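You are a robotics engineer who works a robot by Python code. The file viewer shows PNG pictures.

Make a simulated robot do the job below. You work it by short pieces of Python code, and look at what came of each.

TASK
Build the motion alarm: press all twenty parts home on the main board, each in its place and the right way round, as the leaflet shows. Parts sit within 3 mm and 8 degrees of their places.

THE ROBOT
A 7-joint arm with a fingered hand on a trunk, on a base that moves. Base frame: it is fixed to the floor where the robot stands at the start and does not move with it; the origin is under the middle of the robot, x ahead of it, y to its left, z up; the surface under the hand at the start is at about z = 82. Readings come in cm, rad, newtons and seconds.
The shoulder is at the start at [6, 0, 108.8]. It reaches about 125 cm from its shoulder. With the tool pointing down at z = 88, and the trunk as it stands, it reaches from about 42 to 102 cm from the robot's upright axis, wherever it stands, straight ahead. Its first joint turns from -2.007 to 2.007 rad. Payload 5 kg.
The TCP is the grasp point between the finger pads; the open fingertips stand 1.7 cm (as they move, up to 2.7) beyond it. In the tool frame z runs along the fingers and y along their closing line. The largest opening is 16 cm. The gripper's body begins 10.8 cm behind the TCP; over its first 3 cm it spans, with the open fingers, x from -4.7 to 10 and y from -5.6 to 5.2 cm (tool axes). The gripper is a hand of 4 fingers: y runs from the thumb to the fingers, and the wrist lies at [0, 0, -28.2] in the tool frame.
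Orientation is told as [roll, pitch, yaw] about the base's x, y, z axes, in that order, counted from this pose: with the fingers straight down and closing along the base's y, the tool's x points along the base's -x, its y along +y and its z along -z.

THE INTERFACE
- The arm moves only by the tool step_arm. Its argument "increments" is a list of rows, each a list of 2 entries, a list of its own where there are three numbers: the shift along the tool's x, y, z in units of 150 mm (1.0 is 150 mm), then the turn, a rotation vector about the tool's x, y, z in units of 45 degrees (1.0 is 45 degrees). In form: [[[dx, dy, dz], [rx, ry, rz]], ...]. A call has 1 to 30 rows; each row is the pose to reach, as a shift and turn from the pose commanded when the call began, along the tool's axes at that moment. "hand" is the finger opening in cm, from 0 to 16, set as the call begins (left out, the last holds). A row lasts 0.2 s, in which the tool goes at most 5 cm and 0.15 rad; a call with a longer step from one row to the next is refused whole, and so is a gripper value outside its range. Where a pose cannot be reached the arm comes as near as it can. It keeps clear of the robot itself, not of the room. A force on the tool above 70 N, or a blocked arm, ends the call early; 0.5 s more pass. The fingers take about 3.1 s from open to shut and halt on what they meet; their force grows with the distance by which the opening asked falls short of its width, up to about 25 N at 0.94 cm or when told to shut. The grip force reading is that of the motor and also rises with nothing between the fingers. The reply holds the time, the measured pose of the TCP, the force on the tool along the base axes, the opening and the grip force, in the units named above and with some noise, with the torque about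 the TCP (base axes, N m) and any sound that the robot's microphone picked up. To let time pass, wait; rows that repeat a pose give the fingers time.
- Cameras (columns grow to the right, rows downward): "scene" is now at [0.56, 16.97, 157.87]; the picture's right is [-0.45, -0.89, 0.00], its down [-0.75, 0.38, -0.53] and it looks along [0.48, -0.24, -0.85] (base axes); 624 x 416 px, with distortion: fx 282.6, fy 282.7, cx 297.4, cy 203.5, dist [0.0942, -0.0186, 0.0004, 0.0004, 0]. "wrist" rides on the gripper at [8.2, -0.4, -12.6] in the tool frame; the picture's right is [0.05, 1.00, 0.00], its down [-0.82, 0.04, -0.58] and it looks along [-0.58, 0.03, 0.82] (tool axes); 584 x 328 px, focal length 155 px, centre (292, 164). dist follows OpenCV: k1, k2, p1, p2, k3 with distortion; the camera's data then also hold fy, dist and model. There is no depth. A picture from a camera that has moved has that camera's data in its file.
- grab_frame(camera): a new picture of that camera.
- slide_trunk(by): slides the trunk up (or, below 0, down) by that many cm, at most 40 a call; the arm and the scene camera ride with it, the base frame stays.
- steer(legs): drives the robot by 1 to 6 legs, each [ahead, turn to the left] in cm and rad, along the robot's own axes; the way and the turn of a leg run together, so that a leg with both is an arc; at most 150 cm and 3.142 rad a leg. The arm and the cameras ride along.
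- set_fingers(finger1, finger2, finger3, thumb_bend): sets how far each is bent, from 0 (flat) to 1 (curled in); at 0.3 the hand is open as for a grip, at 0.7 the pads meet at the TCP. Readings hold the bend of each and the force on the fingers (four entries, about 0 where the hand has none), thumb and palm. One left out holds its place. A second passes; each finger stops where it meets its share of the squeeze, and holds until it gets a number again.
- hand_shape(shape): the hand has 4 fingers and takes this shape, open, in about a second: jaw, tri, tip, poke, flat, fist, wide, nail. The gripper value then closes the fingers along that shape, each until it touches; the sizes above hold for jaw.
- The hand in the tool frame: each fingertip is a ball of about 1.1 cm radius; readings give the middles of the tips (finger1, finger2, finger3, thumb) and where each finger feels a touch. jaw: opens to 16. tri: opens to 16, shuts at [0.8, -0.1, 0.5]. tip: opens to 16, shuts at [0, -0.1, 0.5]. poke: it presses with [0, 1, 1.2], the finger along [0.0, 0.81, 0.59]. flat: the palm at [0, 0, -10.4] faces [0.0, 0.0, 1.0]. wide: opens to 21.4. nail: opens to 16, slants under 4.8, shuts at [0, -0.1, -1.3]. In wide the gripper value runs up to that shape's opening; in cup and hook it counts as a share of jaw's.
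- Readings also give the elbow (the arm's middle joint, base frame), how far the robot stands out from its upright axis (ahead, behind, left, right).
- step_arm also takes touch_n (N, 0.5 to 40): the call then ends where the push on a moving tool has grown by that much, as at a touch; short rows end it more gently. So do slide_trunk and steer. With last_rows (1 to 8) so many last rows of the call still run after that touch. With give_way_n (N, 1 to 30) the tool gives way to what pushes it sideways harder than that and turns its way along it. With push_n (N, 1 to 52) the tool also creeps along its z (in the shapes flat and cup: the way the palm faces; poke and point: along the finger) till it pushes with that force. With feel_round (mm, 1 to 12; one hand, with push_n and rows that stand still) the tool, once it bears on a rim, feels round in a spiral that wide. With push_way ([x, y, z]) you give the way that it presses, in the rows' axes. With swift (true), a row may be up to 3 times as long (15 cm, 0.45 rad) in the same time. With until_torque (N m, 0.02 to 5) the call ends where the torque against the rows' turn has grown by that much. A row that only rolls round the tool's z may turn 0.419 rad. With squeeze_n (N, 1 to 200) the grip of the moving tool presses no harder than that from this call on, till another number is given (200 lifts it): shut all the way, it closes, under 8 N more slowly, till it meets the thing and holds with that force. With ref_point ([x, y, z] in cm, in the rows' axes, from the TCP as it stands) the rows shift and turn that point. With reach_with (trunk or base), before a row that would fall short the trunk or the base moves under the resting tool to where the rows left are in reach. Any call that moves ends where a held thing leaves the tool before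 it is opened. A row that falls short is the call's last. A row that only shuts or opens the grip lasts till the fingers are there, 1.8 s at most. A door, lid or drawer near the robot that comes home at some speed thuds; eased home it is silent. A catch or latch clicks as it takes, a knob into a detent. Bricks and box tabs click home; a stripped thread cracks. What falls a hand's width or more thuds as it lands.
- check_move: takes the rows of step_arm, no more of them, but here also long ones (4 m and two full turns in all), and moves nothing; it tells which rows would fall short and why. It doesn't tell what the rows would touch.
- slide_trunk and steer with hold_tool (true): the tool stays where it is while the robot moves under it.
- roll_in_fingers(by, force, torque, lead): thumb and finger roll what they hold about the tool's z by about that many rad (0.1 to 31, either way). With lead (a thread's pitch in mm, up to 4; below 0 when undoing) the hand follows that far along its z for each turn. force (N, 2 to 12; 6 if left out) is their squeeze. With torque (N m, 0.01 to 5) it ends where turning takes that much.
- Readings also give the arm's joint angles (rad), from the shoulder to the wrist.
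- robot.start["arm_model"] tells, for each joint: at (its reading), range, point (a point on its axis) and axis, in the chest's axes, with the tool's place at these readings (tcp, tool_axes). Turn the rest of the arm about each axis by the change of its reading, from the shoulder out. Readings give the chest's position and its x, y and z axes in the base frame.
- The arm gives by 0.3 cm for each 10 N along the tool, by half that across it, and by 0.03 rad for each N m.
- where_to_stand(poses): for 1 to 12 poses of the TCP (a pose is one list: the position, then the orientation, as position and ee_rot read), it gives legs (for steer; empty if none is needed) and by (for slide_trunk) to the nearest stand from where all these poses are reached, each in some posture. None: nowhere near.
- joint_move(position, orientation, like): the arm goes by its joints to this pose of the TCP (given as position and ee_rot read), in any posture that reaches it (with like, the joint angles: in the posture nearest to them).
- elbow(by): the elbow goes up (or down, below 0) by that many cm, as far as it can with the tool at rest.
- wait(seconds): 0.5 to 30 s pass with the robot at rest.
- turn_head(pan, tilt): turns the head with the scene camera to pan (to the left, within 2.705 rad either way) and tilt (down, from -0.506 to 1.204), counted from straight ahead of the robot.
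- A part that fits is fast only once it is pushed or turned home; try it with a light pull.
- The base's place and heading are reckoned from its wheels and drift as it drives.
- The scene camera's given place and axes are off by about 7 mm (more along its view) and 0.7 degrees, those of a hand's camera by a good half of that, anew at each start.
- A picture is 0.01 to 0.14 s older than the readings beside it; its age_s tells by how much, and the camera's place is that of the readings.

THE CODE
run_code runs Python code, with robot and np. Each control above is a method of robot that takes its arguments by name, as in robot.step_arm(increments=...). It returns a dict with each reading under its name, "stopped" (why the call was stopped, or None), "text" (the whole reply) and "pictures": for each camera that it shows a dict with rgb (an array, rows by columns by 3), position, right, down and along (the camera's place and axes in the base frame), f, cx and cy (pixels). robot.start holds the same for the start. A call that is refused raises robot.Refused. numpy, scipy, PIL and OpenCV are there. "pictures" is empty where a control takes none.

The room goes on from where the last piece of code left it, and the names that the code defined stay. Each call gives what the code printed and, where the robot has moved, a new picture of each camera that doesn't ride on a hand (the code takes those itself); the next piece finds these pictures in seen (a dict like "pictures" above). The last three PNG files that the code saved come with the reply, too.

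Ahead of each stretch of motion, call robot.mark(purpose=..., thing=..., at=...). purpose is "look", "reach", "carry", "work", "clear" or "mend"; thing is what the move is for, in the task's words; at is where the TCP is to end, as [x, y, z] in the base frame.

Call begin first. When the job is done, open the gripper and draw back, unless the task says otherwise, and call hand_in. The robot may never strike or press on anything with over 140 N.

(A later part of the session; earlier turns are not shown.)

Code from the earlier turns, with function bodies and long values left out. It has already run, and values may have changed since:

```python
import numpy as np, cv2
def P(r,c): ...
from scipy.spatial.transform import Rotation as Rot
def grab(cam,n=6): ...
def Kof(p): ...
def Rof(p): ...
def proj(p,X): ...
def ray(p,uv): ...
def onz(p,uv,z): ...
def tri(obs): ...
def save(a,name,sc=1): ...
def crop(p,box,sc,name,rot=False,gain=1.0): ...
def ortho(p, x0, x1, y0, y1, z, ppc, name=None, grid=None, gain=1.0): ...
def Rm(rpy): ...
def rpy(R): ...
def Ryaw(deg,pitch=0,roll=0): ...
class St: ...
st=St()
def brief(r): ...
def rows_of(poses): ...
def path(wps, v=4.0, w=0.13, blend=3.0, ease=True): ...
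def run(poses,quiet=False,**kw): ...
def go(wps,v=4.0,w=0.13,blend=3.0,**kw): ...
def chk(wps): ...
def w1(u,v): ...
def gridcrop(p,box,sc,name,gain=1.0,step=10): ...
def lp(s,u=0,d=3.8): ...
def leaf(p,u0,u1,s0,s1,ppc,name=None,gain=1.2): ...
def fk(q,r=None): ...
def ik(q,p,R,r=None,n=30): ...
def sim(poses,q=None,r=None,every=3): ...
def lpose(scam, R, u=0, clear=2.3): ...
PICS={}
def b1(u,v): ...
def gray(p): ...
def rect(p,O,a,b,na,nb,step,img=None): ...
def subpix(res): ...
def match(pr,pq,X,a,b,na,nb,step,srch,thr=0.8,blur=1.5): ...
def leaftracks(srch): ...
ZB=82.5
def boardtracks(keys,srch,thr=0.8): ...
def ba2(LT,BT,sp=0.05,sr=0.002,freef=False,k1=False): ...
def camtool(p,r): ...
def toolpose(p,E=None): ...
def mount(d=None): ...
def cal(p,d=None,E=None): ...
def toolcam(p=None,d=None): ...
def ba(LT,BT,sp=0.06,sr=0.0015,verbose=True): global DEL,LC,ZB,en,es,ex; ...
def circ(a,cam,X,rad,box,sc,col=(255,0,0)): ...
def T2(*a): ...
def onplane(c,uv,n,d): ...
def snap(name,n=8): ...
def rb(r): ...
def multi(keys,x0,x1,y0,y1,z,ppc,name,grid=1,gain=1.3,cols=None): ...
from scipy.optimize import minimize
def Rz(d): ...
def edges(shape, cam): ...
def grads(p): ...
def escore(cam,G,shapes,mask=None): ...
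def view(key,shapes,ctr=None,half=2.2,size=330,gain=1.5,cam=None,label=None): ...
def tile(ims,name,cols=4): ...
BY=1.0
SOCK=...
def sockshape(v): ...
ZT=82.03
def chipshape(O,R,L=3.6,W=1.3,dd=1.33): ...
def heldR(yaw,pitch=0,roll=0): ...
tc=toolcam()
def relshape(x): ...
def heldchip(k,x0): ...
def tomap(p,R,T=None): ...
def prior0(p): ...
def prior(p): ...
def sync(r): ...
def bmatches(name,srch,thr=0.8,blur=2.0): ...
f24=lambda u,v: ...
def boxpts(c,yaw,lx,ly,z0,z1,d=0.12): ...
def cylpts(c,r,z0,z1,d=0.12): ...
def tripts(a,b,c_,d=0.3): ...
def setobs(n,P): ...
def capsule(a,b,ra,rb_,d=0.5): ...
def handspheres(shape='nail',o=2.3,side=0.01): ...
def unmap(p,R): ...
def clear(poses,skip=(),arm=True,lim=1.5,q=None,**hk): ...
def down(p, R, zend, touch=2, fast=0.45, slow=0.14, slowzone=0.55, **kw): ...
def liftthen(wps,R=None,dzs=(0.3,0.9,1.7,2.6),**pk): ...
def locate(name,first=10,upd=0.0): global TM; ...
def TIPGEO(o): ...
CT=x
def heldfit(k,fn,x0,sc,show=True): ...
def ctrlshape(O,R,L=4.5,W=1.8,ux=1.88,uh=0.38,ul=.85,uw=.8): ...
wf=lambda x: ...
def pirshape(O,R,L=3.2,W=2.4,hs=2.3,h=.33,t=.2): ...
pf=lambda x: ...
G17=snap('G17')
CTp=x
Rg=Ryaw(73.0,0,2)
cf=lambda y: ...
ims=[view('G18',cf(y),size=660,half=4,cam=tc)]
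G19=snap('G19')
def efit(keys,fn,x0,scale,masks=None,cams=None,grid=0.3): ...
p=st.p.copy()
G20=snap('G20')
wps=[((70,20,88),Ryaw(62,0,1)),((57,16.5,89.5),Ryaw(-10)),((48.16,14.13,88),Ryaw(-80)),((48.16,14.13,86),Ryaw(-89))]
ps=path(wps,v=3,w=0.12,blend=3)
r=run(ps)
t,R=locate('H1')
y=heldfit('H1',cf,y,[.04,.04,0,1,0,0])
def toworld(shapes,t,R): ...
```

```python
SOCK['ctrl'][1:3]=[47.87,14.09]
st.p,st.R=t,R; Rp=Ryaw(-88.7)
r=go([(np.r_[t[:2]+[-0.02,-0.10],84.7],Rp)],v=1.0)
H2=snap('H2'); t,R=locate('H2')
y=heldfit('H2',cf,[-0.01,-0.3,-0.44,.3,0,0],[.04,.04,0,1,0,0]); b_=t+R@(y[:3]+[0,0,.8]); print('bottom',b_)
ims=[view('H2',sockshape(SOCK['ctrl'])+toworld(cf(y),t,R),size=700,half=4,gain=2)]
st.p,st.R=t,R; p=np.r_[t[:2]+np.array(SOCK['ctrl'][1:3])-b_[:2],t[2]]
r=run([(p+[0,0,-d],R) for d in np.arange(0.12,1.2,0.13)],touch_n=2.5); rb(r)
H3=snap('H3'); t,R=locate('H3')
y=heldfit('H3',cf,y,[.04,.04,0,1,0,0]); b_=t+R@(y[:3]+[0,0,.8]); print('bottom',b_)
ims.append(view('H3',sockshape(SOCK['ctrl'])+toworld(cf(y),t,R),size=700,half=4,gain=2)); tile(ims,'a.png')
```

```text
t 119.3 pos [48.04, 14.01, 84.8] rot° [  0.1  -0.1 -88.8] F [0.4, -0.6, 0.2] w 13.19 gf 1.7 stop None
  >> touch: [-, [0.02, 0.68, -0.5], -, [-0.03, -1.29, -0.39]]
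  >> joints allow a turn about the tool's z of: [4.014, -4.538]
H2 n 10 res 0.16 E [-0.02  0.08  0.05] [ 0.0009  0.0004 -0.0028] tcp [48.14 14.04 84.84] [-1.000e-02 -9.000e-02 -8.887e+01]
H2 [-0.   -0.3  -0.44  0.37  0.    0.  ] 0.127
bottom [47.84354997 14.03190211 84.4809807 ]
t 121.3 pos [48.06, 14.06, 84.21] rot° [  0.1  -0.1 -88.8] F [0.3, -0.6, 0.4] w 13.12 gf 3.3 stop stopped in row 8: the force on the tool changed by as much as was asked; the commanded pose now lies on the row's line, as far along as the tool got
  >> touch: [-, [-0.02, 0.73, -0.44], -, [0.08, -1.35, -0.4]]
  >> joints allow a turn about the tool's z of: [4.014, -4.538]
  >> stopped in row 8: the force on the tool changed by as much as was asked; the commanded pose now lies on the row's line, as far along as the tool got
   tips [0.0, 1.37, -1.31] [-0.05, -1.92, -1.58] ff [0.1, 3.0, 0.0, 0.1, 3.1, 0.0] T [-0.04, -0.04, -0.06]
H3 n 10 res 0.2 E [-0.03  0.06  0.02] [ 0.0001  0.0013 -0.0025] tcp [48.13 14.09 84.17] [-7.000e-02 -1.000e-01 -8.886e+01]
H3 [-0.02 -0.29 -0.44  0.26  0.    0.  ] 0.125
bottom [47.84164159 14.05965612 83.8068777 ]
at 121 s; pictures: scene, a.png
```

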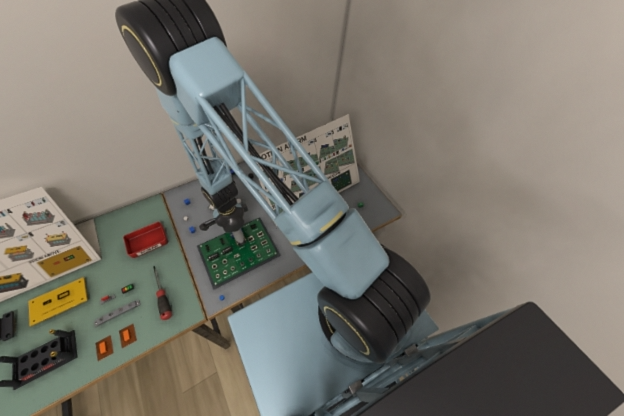

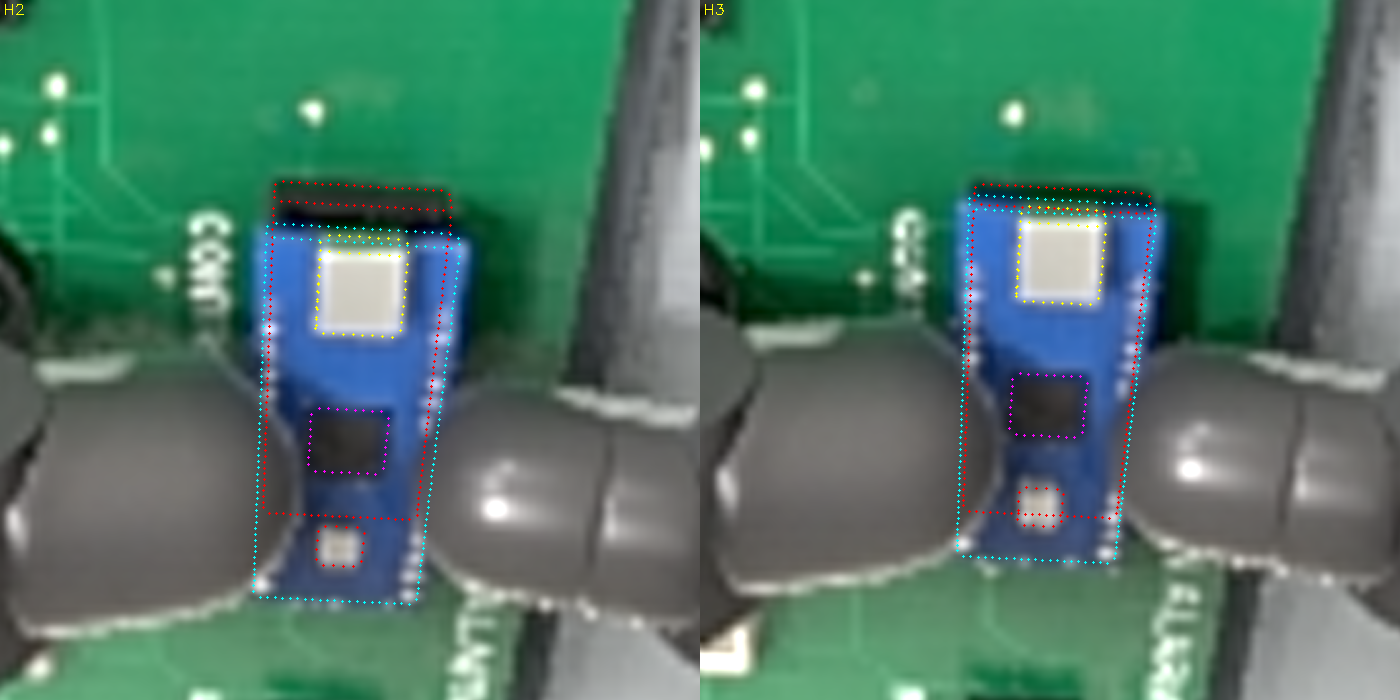

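```python
st.p,st.R=t,R
robot.mark(purpose='work',thing='controller',at=[48.05,14.09,84.3])
r=run([(t+[0,0,d],R) for d in (0.03,0.08,0.5,1.0)],hand=2.4,squeeze_n=5)
H4=snap('H4'); t,R=locate('H4')
x,s=efit(['H4'],wf,[47.87,14.09,84.55,91],[.03,0,.08,0.5],grid=0); print(np.round(x,2))
ims=[view('H4',wf(x),size=700,half=4,gain=2)]
st.p,st.R=t,R
r=run([(np.r_[48.05,14.09,t[2]],R)]*9,hand=0,push_n=16); rb(r)
H5=snap('H5'); t,R=locate('H5')
x,s=efit(['H5'],wf,[47.87,14.09,84.42,91],[.03,0,.08,0.5],grid=0); print(np.round(x,2))
ims.append(view('H5',wf(x),size=700,half=4,gain=2)); tile(ims,'a.png')
```

```text
t 123.6 pos [48.22, 14.08, 85.14] rot° [  0.1  -0.1 -88.8] F [0.1, 0.4, 0.6] w 2.44 gf 0.0 stop None
  >> joints allow a turn about the tool's z of: [4.014, -4.538]
H4 n 10 res 0.17 E [-0.06  0.06  0.01] [-0.0003  0.0014 -0.0021] tcp [48.23 14.08 85.08] [-5.000e-02 -8.000e-02 -8.882e+01]
[47.87 14.09 84.47 91.  ]
t 125.9 pos [48.04, 14.12, 84.33] rot° [  0.2  -0.1 -88.8] F [-1.1, -1.1, 12.9] w 0.0 gf 5.3 stop None
  >> mean force: [-0.25, -0.35, 3.97]
  >> joints allow a turn about the tool's z of: [4.014, -4.538]
  >> heard: snap
   tips [0.04, 0.71, -1.28] [-0.02, -1.21, -1.49] ff [0.0, 0.0, 0.2, 0.1, 0.1, 0.0] T [0.06, 0.04, -0.01]
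H5 n 11 res 0.18 E [-0.06  0.04  0.01] [ 0.0008  0.0011 -0.0033] tcp [48.05 14.11 84.24] [ 4.000e-02 -2.000e-02 -8.886e+01]
[47.87 14.09 84.51 91.16]
at 126 s; pictures: scene, a.png
```

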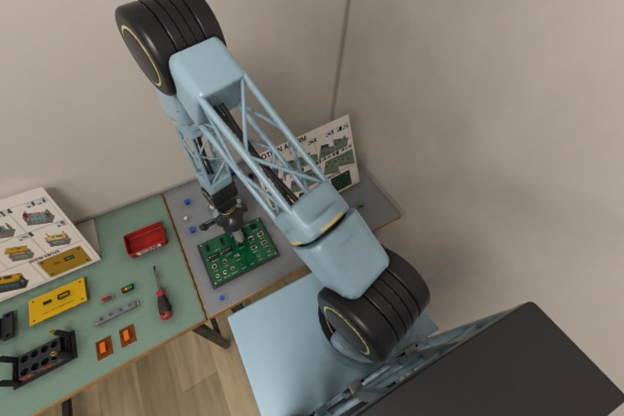

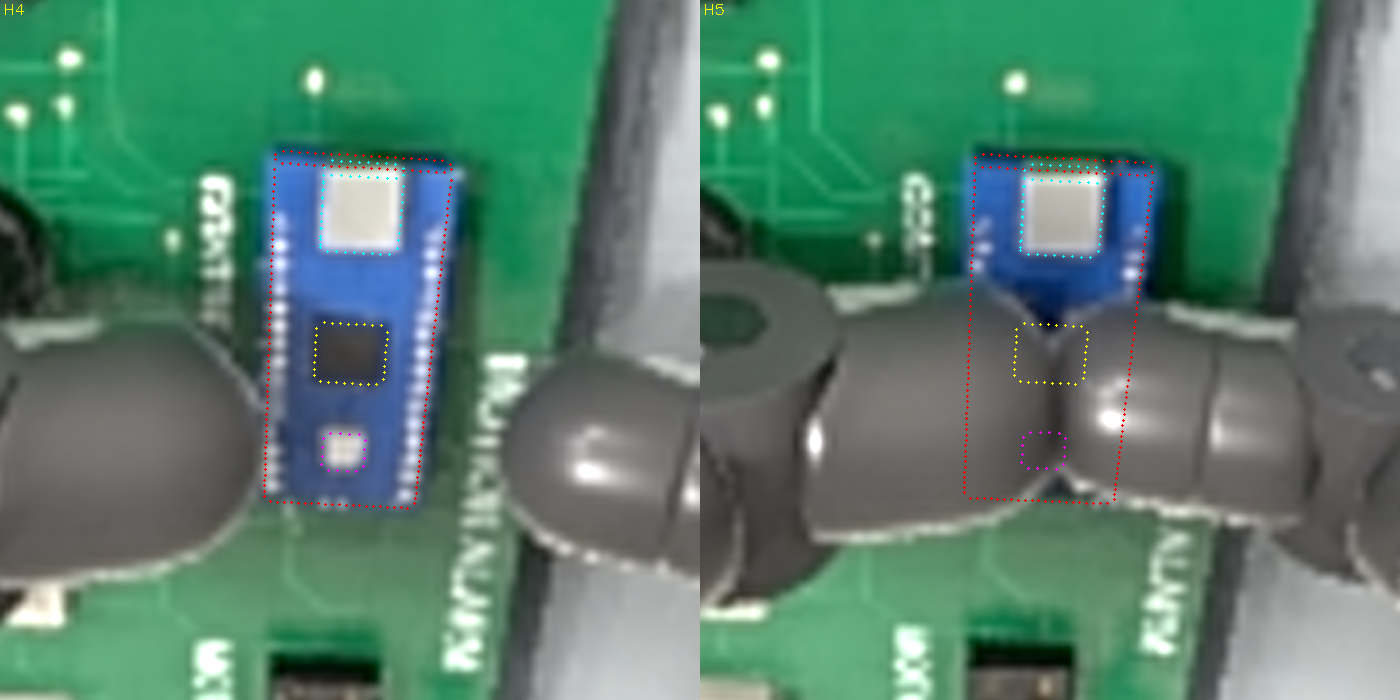

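```python
setobs('ctrl',np.r_[boxpts((47.87,14.09),BY,2.0,4.55,ZB,84.5),boxpts((47.84,16.0),BY,.85,.9,ZB,84.85)])
# display: local x = far side, local y = left
def dispshape(O,R,W=3.6,L=8.0,bw=2.5,bl=7.1,bh=.8,bx=0,sw=1.6,sl=6.4): return [('box',O,R,W,L,-.25,0),('box',O+R@[bx,0,0],R,bw,bl,0,bh),('rect',O+R@[bx,0,0],R,sw,sl,bh)]
df=lambda x:dispshape(np.array(x[:3]),Rz(x[3]),*x[4:])
x=[77.9,7.1,82.83,1,3.6,8,2.5,7.1,.8,0,1.6,6.4]; ks=['C1','E2','E3','G9','G17','E1']
def inimg(uv): return ((uv[:,0]>1)&(uv[:,0]<582)&(uv[:,1]>1)&(uv[:,1]<326))*1.
for it in range(3): x,s=efit(ks[:3]+['G17'],df,x,[.1,.1,.06,1,.08,.08,.08,.08,.08,.05,.06,.06],masks=[inimg]*4,grid=0.3 if it==0 else 0)
print(np.round(x,2),s); DS=x
tile([view(k,df(x),size=440,half=5.5,gain=1.4) for k in ks],'a.png',3)
```

```text
[ 7.804e+01  7.230e+00  8.288e+01  1.780e+00  3.370e+00  7.950e+00
  2.400e+00  7.110e+00  6.500e-01 -7.000e-02  1.650e+00  6.410e+00] 0.10894395048898008
at 126 s; pictures: a.png
```

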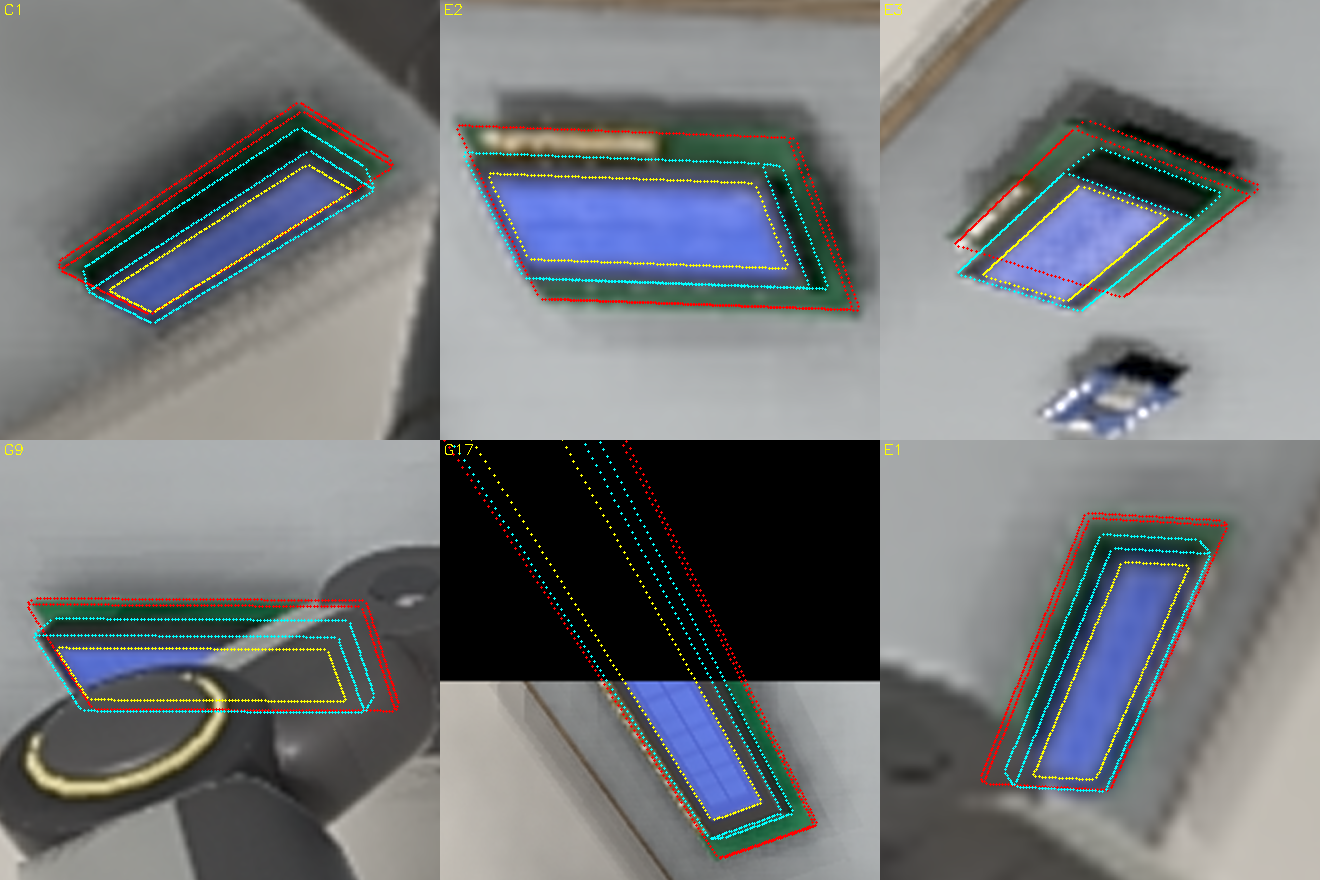

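```python
def TIPGEO(o):
    h=o/2; return [(0,h+1.06,.62),(0,h*.9+3.05,-1.25),(0,5.35+h*.45,-5.2)],[(0,-h-1.28,.36),(0,-h*.9-2.65,-1.6),(0,-6.1-h*.45,-5.0)]
setobs('disp',np.r_[boxpts(DS[:2],DS[3],3.6,8,82,82.85),boxpts(DS[:2],DS[3],2.4,7.1,82,83.55)])
Rg=Ryaw(5,-12,1.2); cpt=np.array([78.0,7.23,ZT+1.72]); pg=cpt-Rg@[0,-0.1,0.5]; print(pg)
for sd in(0.01,0.26): clear([(pg,Rg)],shape='tip',o=8.8,side=sd,lim=1.2,skip=('disp',))
st.p,st.R=t+[0,0,-0.4],R
robot.mark(purpose='clear',thing='controller',at=[53,13,91])
r=go([((48.3,14.1,88),Ryaw(-86)),((53,13,91),Ryaw(-62))],hand=8.8)
robot.mark(purpose='reach',thing='display',at=list(pg))
r=robot.hand_shape(shape='tip'); st.r=r
ps=path([((68,9,91),Ryaw(-8,-6)),(pg+[-0.3,0,3.6],Rg)],blend=6); clear(ps,shape='tip',o=9.5)
r=run(ps,hand=8.9); print(r['fingertips'])
I1=snap('I1',12)
x=DS.copy(); x[4]=3.55
for it in range(2): x,s=efit(['I1'],df,x,[.1,.1,0,1,0,.05,.05,.05,0,.05,.05,.05],grid=0.3 if it==0 else 0)
print(np.round(x,2),s,toolpose(I1)[0])
tile([view('I1',df(x),size=1100,half=5.5,gain=1.4)],'a.png')
```

```text
[77.88822765  7.31006995 84.24101502]
clear(1): [('th-table', 0.52, 0), ('f2-table', 0.64, 0), ('f3-backwall', 0.89, 0)] q [ 0.12  1.18  0.3   1.49 -0.73  0.36 -1.02]
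clear(1): [('f1-table', 0.25, 0), ('f3-backwall', 0.33, 0), ('th-table', 0.52, 0), ('f2-table', 0.64, 0)] q [ 0.12  1.18  0.3   1.49 -0.73  0.36 -1.02]
t 127.8 pos [52.94, 13.06, 90.84] rot° [ -0.1   0.2 -62. ] F [-0.4, 0.0, 0.4] w 8.71 gf 0.1 stop None
  >> joints allow a turn about the tool's z of: [4.363, -3.84]
clear(11): [('f3-backwall', 1.19, 10)] q [ 0.14  1.12  0.34  1.54 -0.75  0.39 -1.  ]
t 131.4 pos [77.34, 7.4, 87.68] rot° [  1.3 -11.7   5. ] F [-0.4, 0.4, -0.3] w 8.95 gf 0.1 stop None
  >> joints allow a turn about the tool's z of: [5.411, -2.269]
[[3.06, 12.42, -1.5], [0.02, 5.48, 0.68], [-3.02, 12.26, -1.21], [0.07, -5.85, 0.4]]
[78.07  7.22 82.88  1.66  3.55  7.91  2.41  7.1   0.65 -0.2   1.65  6.44] 0.11691250337928696 [77.45795717  7.40220453 87.61024739]
at 131 s; pictures: scene, a.png
```

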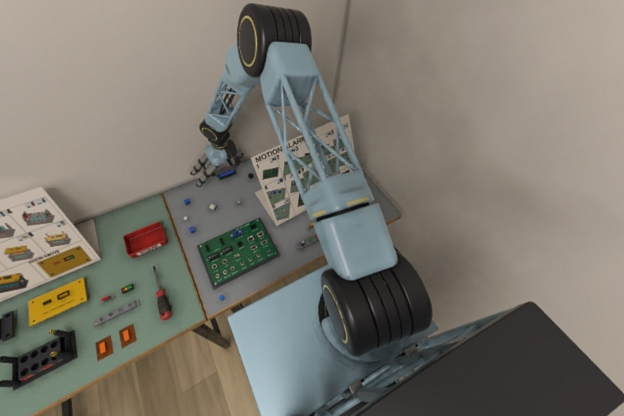

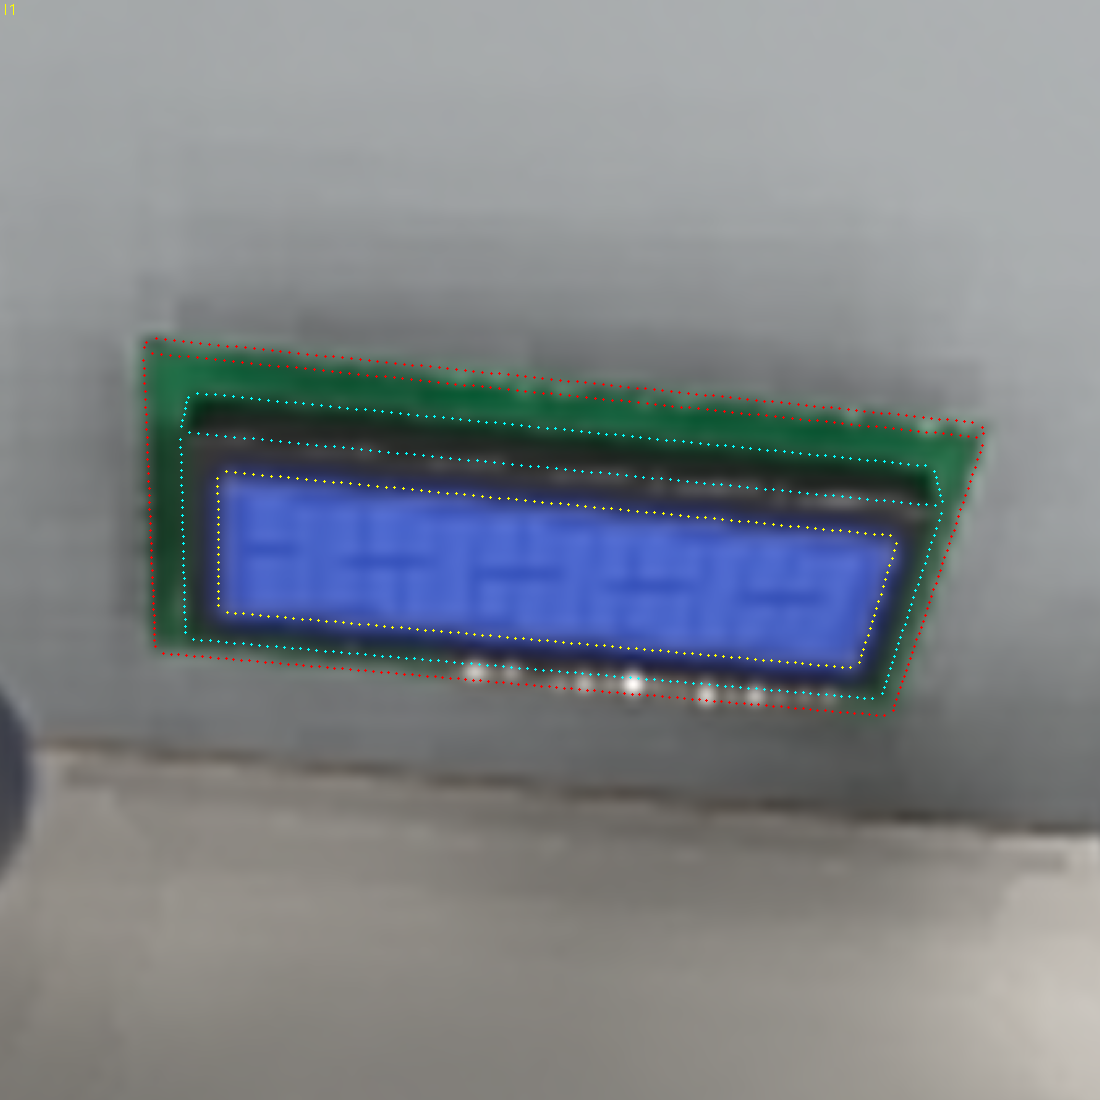

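```python
DS=x; st.p,st.R=toolpose(I1)
Rg=Ryaw(4.5,-12,1.4); cpt=np.array([77.95,7.22,ZT+1.68]); pg=cpt-Rg@[0,-0.12,0.52]
r=go([(pg+[0,0,1.5],Rg),(pg,Rg)],v=1.2,blend=1); rb(r)
I2=snap('I2'); x,s=efit(['I2'],df,DS,[.1,.1,0,1]+[0]*8); t,R=toolpose(I2); print(np.round(x[:4],2),t,'finger ball',t+R@[0,5.48,.66],'thumb',t+R@[0,-5.8,.4])
ims=[view('I2',df(x),size=700,half=7,gain=1.4)]
r=run([(st.p,st.R)]*3,hand=6.0,squeeze_n=7); rb(r); print(r['fingertips'])
I3=snap('I3'); x,s=efit(['I3'],df,x,[.1,.1,0,1]+[0]*8); t,R=toolpose(I3); print(np.round(x[:4],2),t)
ims.append(view('I3',df(x),size=700,half=7,gain=1.4)); tile(ims,'a.png')
```

```text
t 132.8 pos [77.93, 7.31, 84.11] rot° [  1.5 -12.4   4.3] F [0.9, 0.0, -1.0] w 8.94 gf 0.0 stop None
  >> joints allow a turn about the tool's z of: [5.411, -2.269]
   tips [0.02, 5.48, 0.68] [0.07, -5.85, 0.4] ff [0.1, 0.1, 0.0, 0.1, 0.1, 0.1] T [0.03, 0.04, -0.01]
[78.06  7.15 82.88  1.89] [78.0873947   7.32854514 84.12827551] finger ball [77.77516887 12.81628461 83.62505536] thumb [78.65110138  1.56740022 83.58842   ]
t 134.5 pos [78.08, 7.4, 84.25] rot° [  1.5 -12.6   4.3] F [0.6, 0.3, 0.6] w 6.61 gf 7.8 stop None
  >> mean force: [0.07, 0.08, 0.28]
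  >> touch: [-, [0.03, 3.47, 0.81], -, [-0.05, -3.7, 0.81]]
  >> joints allow a turn about the tool's z of: [5.411, -2.269]
   tips [0.02, 4.31, 0.59] [-0.01, -4.68, 0.48] ff [0.1, 6.5, 0.0, 0.0, 6.2, 0.0] T [-0.01, 0.01, 0.0]
[[3.02, 10.88, -0.17], [0.02, 4.31, 0.59], [-2.96, 10.93, -0.17], [-0.01, -4.68, 0.48]]
[78.13  7.33 82.88  1.94] [78.16707729  7.4353492  84.18132054]
at 134 s; pictures: scene, a.png
```

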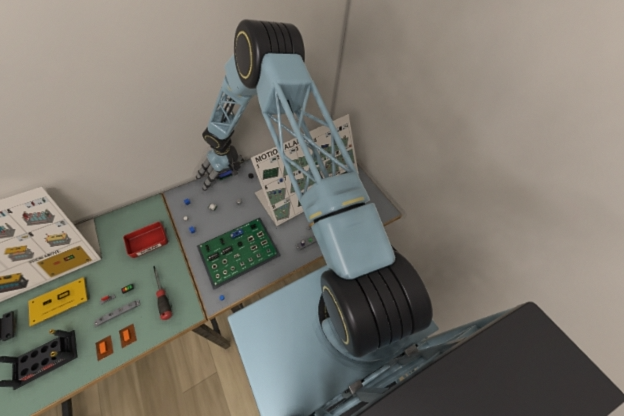

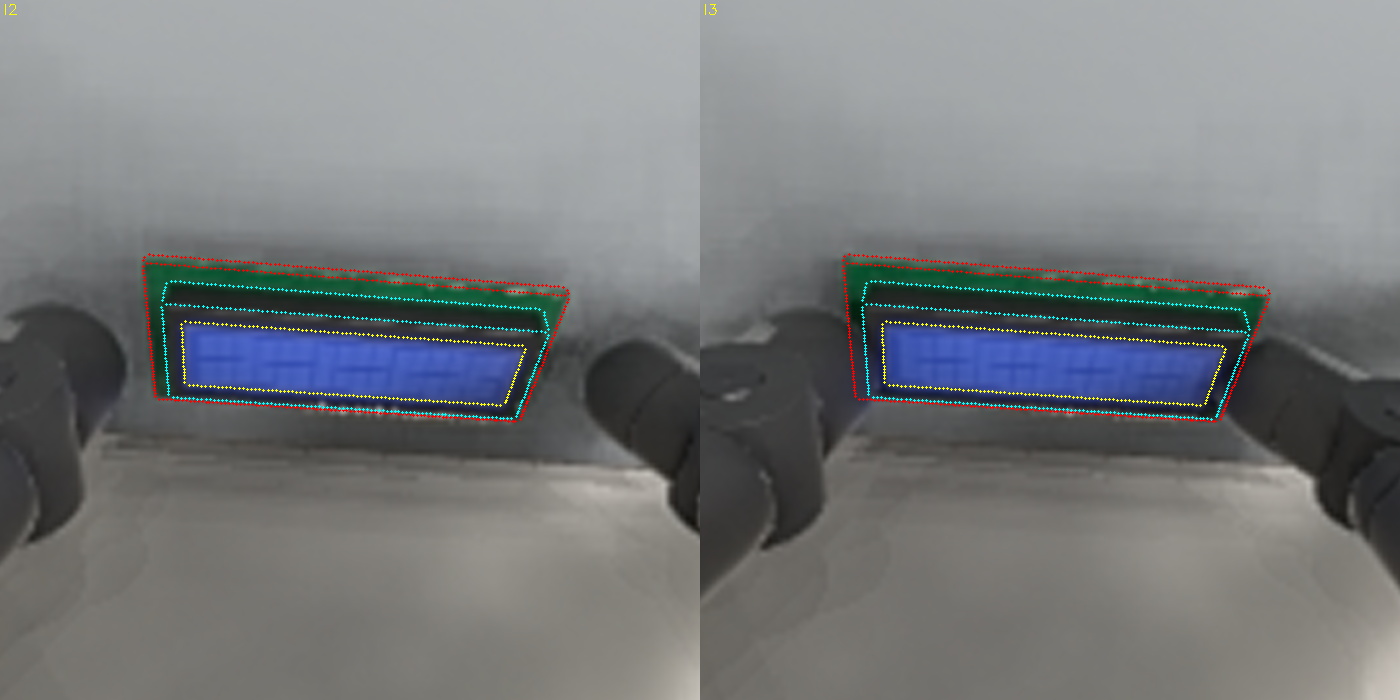

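```python
def inhand(t,R,O,Rp): return R.T@(O-t),R.T@Rp
hO,hR=inhand(t,R,np.array(x[:3]),Rz(x[3])); print(hO)
def hfit(k,shapefn,hO,hR,sc,grid=0.15,masks=None):
    # correction in the part's own axes: dx,dy,dz, rx,ry,rz (deg)
    fn=lambda y:shapefn(hO+hR@y[:3],hR@Rot.from_rotvec(np.radians(y[3:])).as_matrix())
    y,s=efit([k],fn,np.zeros(6),sc,cams=[tc],grid=grid,masks=masks); print(k,'held corr',np.round(y,2),round(s,3))
    return hO+hR@y[:3],hR@Rot.from_rotvec(np.radians(y[3:])).as_matrix()
dsf=lambda O,R:dispshape(O,R,*DS[4:])
st.p,st.R=t,R; p=t.copy()
robot.mark(purpose='carry',thing='display',at=[47.6,22.9,85.9])
r=run([(p+[-0.2*d,0,d],st.R) for d in (0.25,0.8,1.6,2.4)]); rb(r)
I4=snap('I4'); h2=hfit('I4',dsf,hO,hR,[.05,.05,0,0,2,.7],grid=0.3)
tile([view('I4',dsf(*h2),size=900,half=6,gain=1.4,cam=tc)],'a.png')
```

```text
[ 0.32314601 -0.13274965  1.25913522]
t 135.8 pos [77.45, 7.07, 86.65] rot° [  1.5 -12.6   4.3] F [-0.2, -0.5, -0.2] w 6.61 gf 7.7 stop None
  >> touch: [-, [0.1, 3.51, 0.82], -, [0.0, -3.7, 0.67]]
  >> joints allow a turn about the tool's z of: [5.411, -2.269]
   tips [0.02, 4.31, 0.59] [-0.01, -4.68, 0.48] ff [0.1, 6.2, 0.1, 0.0, 6.0, 0.0] T [0.03, 0.03, 0.03]
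I4 held corr [-0.   -0.    0.    0.    1.24 -0.39] 0.131
at 136 s; pictures: scene, a.png
```

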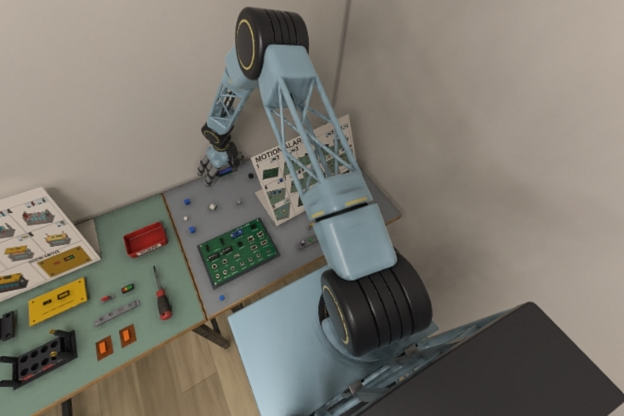

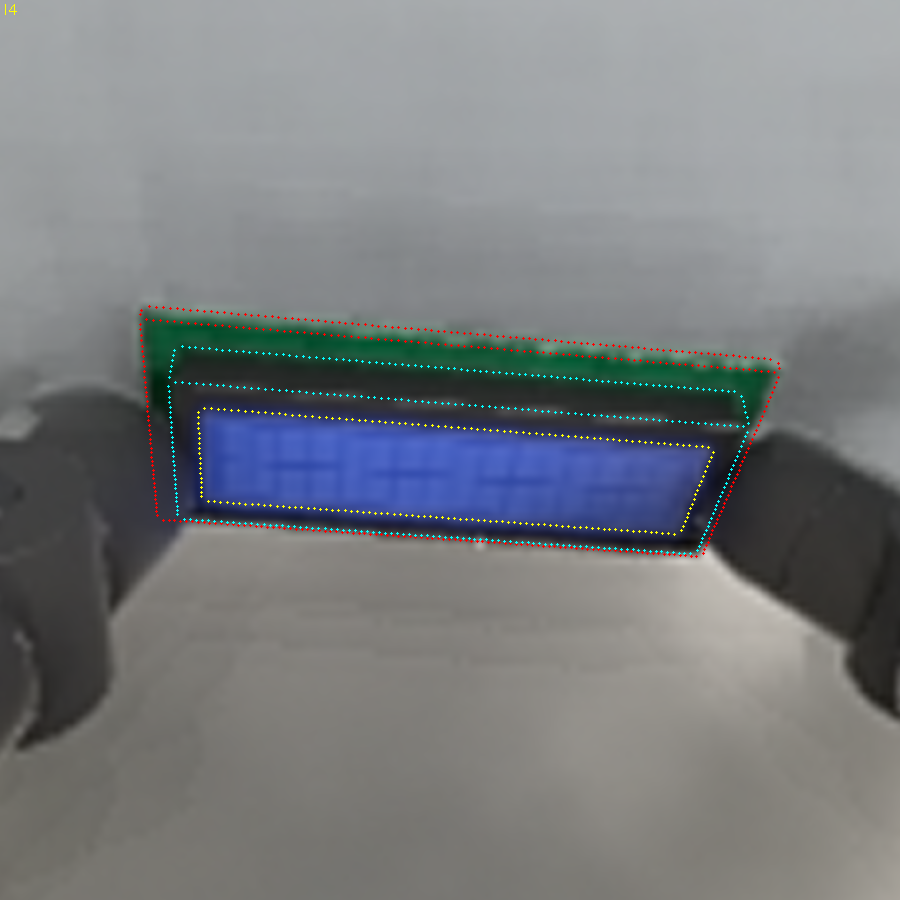

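```python
def toolfor(O,Rp,hO,hR): R=Rp@hR.T; return np.array(O,float)-R@hO,R
DO=np.array([47.5,22.88,ZB+0.85]); hR=hR@Rot.from_euler('z',-0.3,degrees=True).as_matrix()
pp,Rp=toolfor(DO,Rz(BY),hO,hR); print(pp,np.degrees(rpy(Rp)))
setobs('disp',None)
clear([(pp,Rp)],shape='tip',o=6.6,side=0.22,lim=1.2)
sync(st.r)
ps=path([((73,9,89.5),Rp),(pp+[3,-1,4.3],Rp),(pp+[0,0,2.0],Rp)],v=3.5,blend=4); clear(ps,shape='tip',o=6.6,side=0.22)
r=run(ps); rb(r)
J1=snap('J1',12); t,R=locate('J1')
h2=hfit('J1',dsf,hO,hR,[.05,.05,0,0,2,.7]); O=t+R@h2[0]; print(O,np.degrees(Rot.from_matrix(R@h2[1]).as_euler('xyz')))
tile([view('J1',sockshape(SOCK['dispL'])+sockshape(SOCK['dispR'])+toworld(dsf(*h2),t,R),ctr=DO,size=1100,half=6,gain=1.8)],'a.png')
```

```text
[47.53391244 22.983637   85.76583901] [  1.43581964 -12.57078814   3.80565577]
clear(1): [('th-board', 0.47, 0), ('th-s_dispR', 0.51, 0), ('f2-board', 0.58, 0), ('f2-s_dispL', 0.62, 0), ('th-ctrl', 0.71, 0)] q [-0.74  0.98 -0.28  2.19 -0.57 -0.26 -0.46]
clear(12): [] q [-0.71  0.93 -0.24  2.21 -0.52 -0.22 -0.54]
t 138.6 pos [47.34, 23.22, 88.05] rot° [  1.  -12.3   4. ] F [-0.2, -0.2, -0.7] w 6.6 gf 6.9 stop None
  >> touch: [-, [0.11, 3.54, 0.78], -, [-0.06, -3.66, 0.64]]
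  >> joints allow a turn about the tool's z of: [6.109, -3.665]
   tips [-0.07, 4.23, 0.62] [-0.01, -4.68, 0.48] ff [0.0, 6.0, 0.0, 0.0, 6.0, 0.0] T [-0.03, -0.05, 0.01]
J1 n 17 res 0.11 E [0.05 0.03 0.09] [ 0.0006  0.0001 -0.0018] tcp [47.51 23.23 88.11] [  1.07 -12.31   3.94]
J1 held corr [-0.03  0.    0.    0.    2.01  0.05] 0.113
[47.4373616  23.12071671 86.80415367] [-0.36495991  2.25459373  1.0918692 ]
at 139 s; pictures: scene, a.png
```

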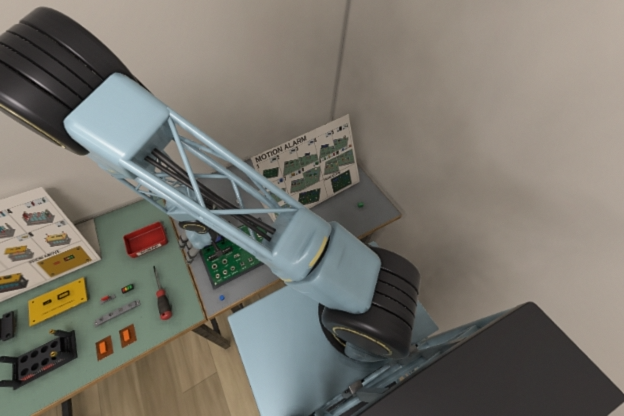

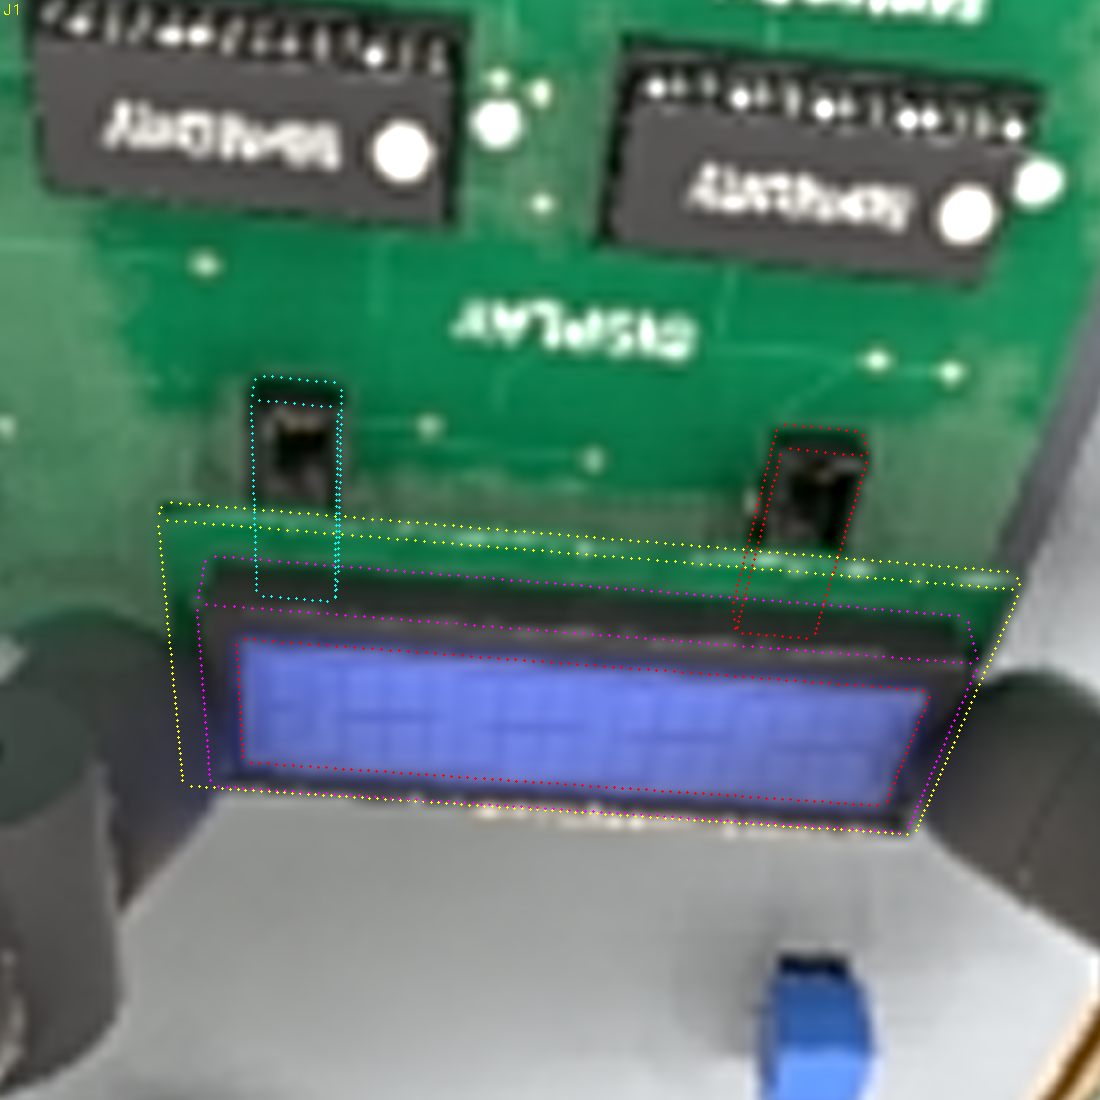

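```python
st.p,st.R=t,R
pp,Rp=toolfor([47.5,22.87,85.2],Rz(BY),hO,hR)
r=go([(pp,Rp)],v=1.0)
J2=snap('J2'); t,R=locate('J2')
h2=hfit('J2',dsf,hO,hR,[.04,.04,0,0,0,.5]); O=t+R@h2[0]; print(O,np.degrees(Rot.from_matrix(R@h2[1]).as_euler('xyz')))
ims=[view('J2',sockshape(SOCK['dispL'])+sockshape(SOCK['dispR'])+toworld(dsf(*h2),t,R),ctr=DO,size=700,half=6,gain=1.8)]
st.p,st.R=t,R; p=np.r_[t[:2]+np.array([47.5,22.87])-O[:2],t[2]]
r=run([(p+[0,0,-d],Rp) for d in np.arange(0.12,1.2,0.13)],touch_n=3); rb(r)
J3=snap('J3'); t,R=locate('J3')
h2=hfit('J3',dsf,hO,hR,[.04,.04,0,0,0,.5]); O=t+R@h2[0]; print(O,np.degrees(Rot.from_matrix(R@h2[1]).as_euler('xyz')))
ims.append(view('J3',sockshape(SOCK['dispL'])+sockshape(SOCK['dispR'])+toworld(dsf(*h2),t,R),ctr=DO,size=700,half=6,gain=1.8)); tile(ims,'a.png')
```

```text
t 139.5 pos [47.54, 22.92, 86.57] rot° [  1.6 -12.4   3.8] F [-0.7, 0.6, 0.5] w 6.6 gf 7.1 stop None
  >> touch: [-, [0.11, 3.52, 0.72], -, [-0.05, -3.71, 0.7]]
  >> joints allow a turn about the tool's z of: [6.109, -3.665]
J2 n 18 res 0.19 E [-0.03  0.16  0.04] [-0.0011 -0.0005 -0.0004] tcp [47.64 23.04 86.49] [  1.47 -12.53   3.88]
J2 held corr [ 0.   -0.    0.    0.    0.    0.22] 0.109
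[47.60949667 22.93091753 85.19147831] [0.03205042 0.04654658 1.29960637]
t 140.8 pos [47.35, 22.83, 86.28] rot° [  1.5 -12.5   3.8] F [0.0, 0.9, -0.2] w 6.61 gf 6.9 stop stopped in row 4: the force on the tool changed by as much as was asked; the commanded pose now lies on the row's line, as far along as the tool got
  >> touch: [-, [0.03, 3.52, 0.8], -, [-0.01, -3.6, 0.69]]
  >> joints allow a turn about the tool's z of: [6.109, -3.665]
  >> stopped in row 4: the force on the tool changed by as much as was asked; the commanded pose now lies on the row's line, as far along as the tool got
   tips [0.01, 4.24, 0.55] [-0.01, -4.61, 0.37] ff [0.0, 6.0, 0.1, 0.0, 5.8, 0.0] T [0.08, -0.01, -0.04]
J3 n 19 res 0.18 E [-0.01  0.09  0.05] [-0.0004  0.0002 -0.0015] tcp [47.49 22.92 86.26] [  1.5  -12.53   3.84]
J3 held corr [-0.01  0.02  0.    0.    0.    0.27] 0.1
[47.44574165 22.83695071 84.96029597] [0.05930634 0.04019454 1.32048761]
at 141 s; pictures: scene, a.png
```

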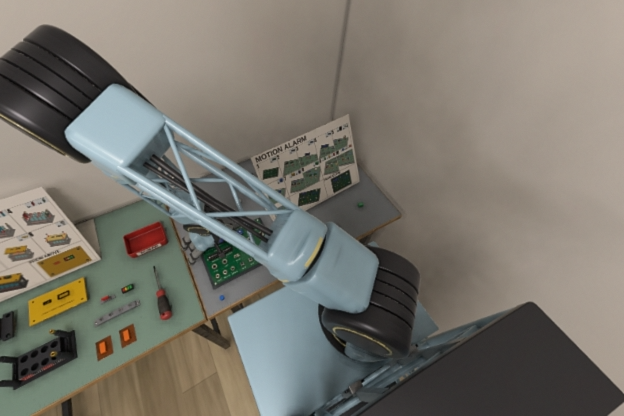

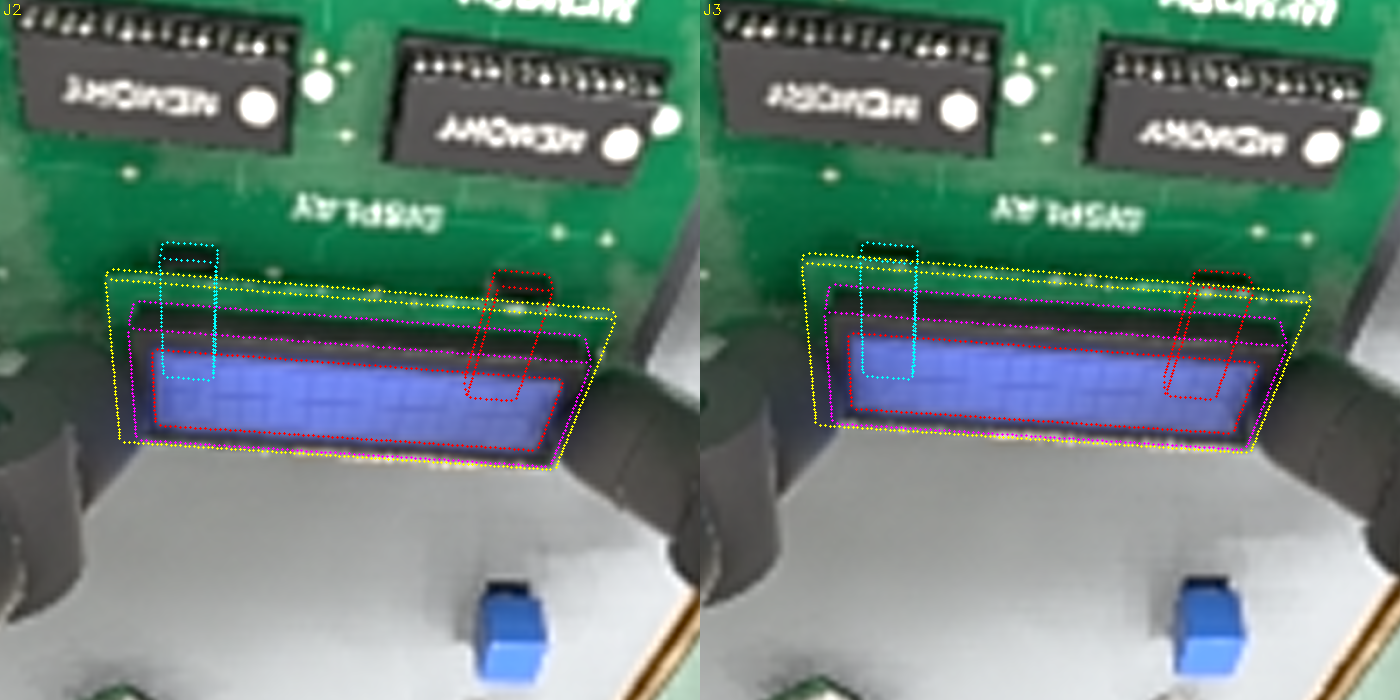

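```python
st.p,st.R=t,R; p=t+[0.06,0.03,0]
r=run([(p+[0,0,-d],R) for d in (0.0,0.1,0.2,0.3,0.4,0.5,0.6,0.7)],touch_n=4); rb(r)
J4=snap('J4'); t,R=locate('J4')
h2=hfit('J4',dsf,hO,hR,[.04,.04,0,0,2,.5]); O=t+R@h2[0]; print(O,np.degrees(Rot.from_matrix(R@h2[1]).as_euler('xyz')))
tile([view('J4',sockshape(SOCK['dispL'])+sockshape(SOCK['dispR'])+toworld(dsf(*h2),t,R),ctr=DO,size=900,half=6,gain=1.8)],'a.png')
```

```text
t 142.6 pos [47.44, 22.89, 85.83] rot° [  1.5 -12.7   3.7] F [-0.4, -0.7, 2.8] w 6.61 gf 7.1 stop None
  >> touch: [-, [0.1, 3.54, 0.76], -, [0.01, -3.66, 0.63]]
  >> joints allow a turn about the tool's z of: [6.109, -3.665]
   tips [0.01, 4.24, 0.55] [-0.01, -4.61, 0.37] ff [0.0, 6.5, 0.1, 0.1, 7.7, 0.0] T [-0.05, -0.03, -0.03]
J4 n 19 res 0.13 E [-0.07  0.05  0.11] [-0.0005 -0.0005 -0.0005] tcp [47.46 22.97 85.87] [  1.42 -12.6    3.85]
J4 held corr [-0.    0.02  0.    0.    2.47  0.36] 0.112
[47.42409458 22.88963276 84.56609852] [-0.00264207  2.44167024  1.4047809 ]
at 143 s; pictures: scene, a.png
```

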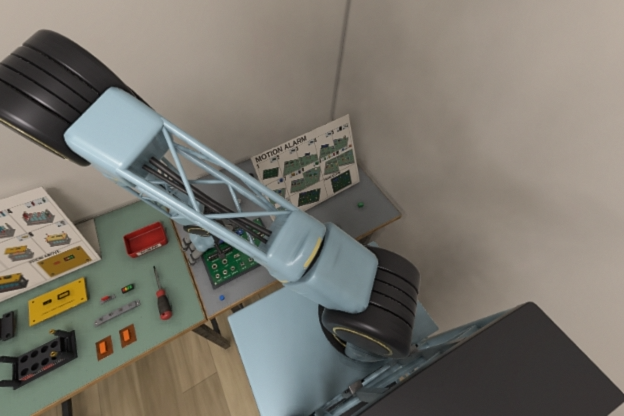

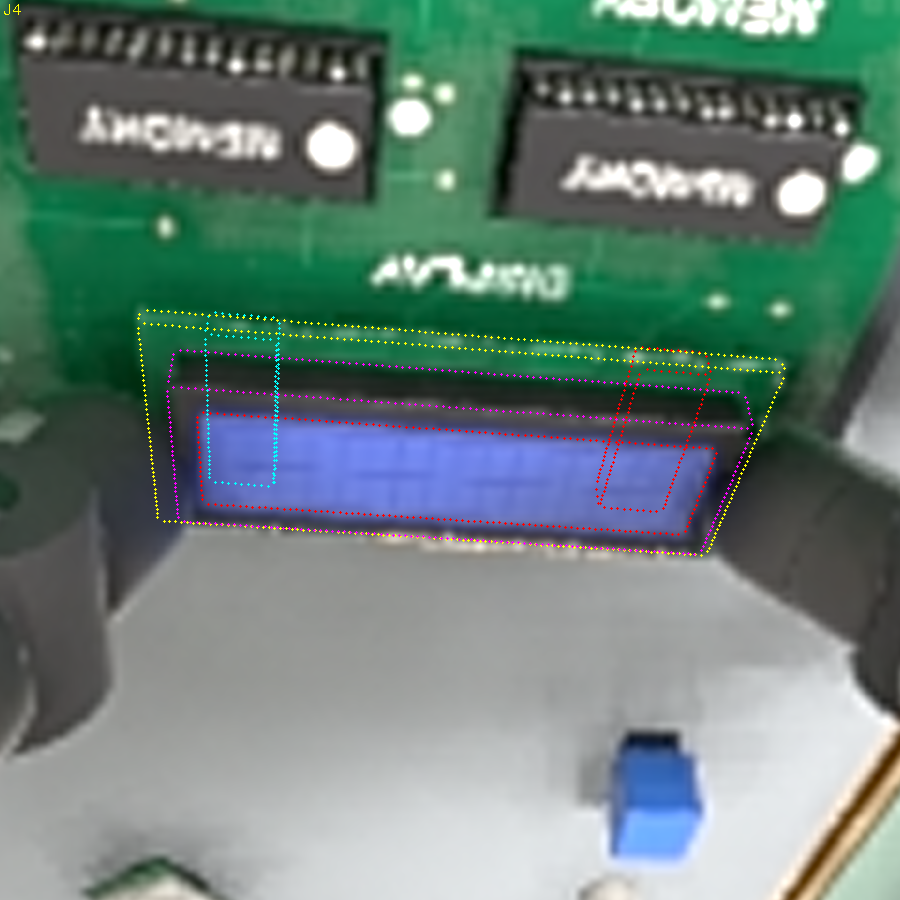

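```python
st.p,st.R=t,R
robot.mark(purpose='work',thing='display',at=[47.5,22.97,85.7])
r=run([(t,R)]*7,push_n=18,push_way=list(R.T@[0,0,-1.])); rb(r)
J5=snap('J5'); t,R=locate('J5')
x,s=efit(['J5'],df,np.r_[47.44,22.88,84.5,1,DS[4:]],[0,.04,.06,.5]+[0]*8,grid=0); print(np.round(x[:4],2))
tile([view('J5',sockshape(SOCK['dispL'])+sockshape(SOCK['dispR'])+df(x),ctr=DO,size=900,half=6,gain=1.8)],'a.png')
```

```text
t 144.2 pos [47.43, 22.94, 85.77] rot° [  1.3 -12.7   4. ] F [0.0, -1.1, 17.4] w 6.69 gf 7.2 stop None
  >> mean force: [-0.49, -0.54, 14.22]
  >> touch: [-, [0.07, 3.59, 0.71], -, [0.04, -3.91, 0.92]]
  >> joints allow a turn about the tool's z of: [6.109, -3.665]
  >> heard: snap
   tips [-0.11, 4.36, 0.54] [0.03, -4.58, 0.33] ff [0.1, 9.3, 0.1, 0.0, 14.2, 0.1] T [-0.28, -0.03, 0.0]
J5 n 19 res 0.2 E [-0.04  0.07  0.07] [-0.0015  0.0001 -0.0028] tcp [47.48 22.97 85.69] [  1.15 -12.72   3.87]
[47.44 22.89 84.57  1.27]
at 144 s; pictures: scene, a.png
```

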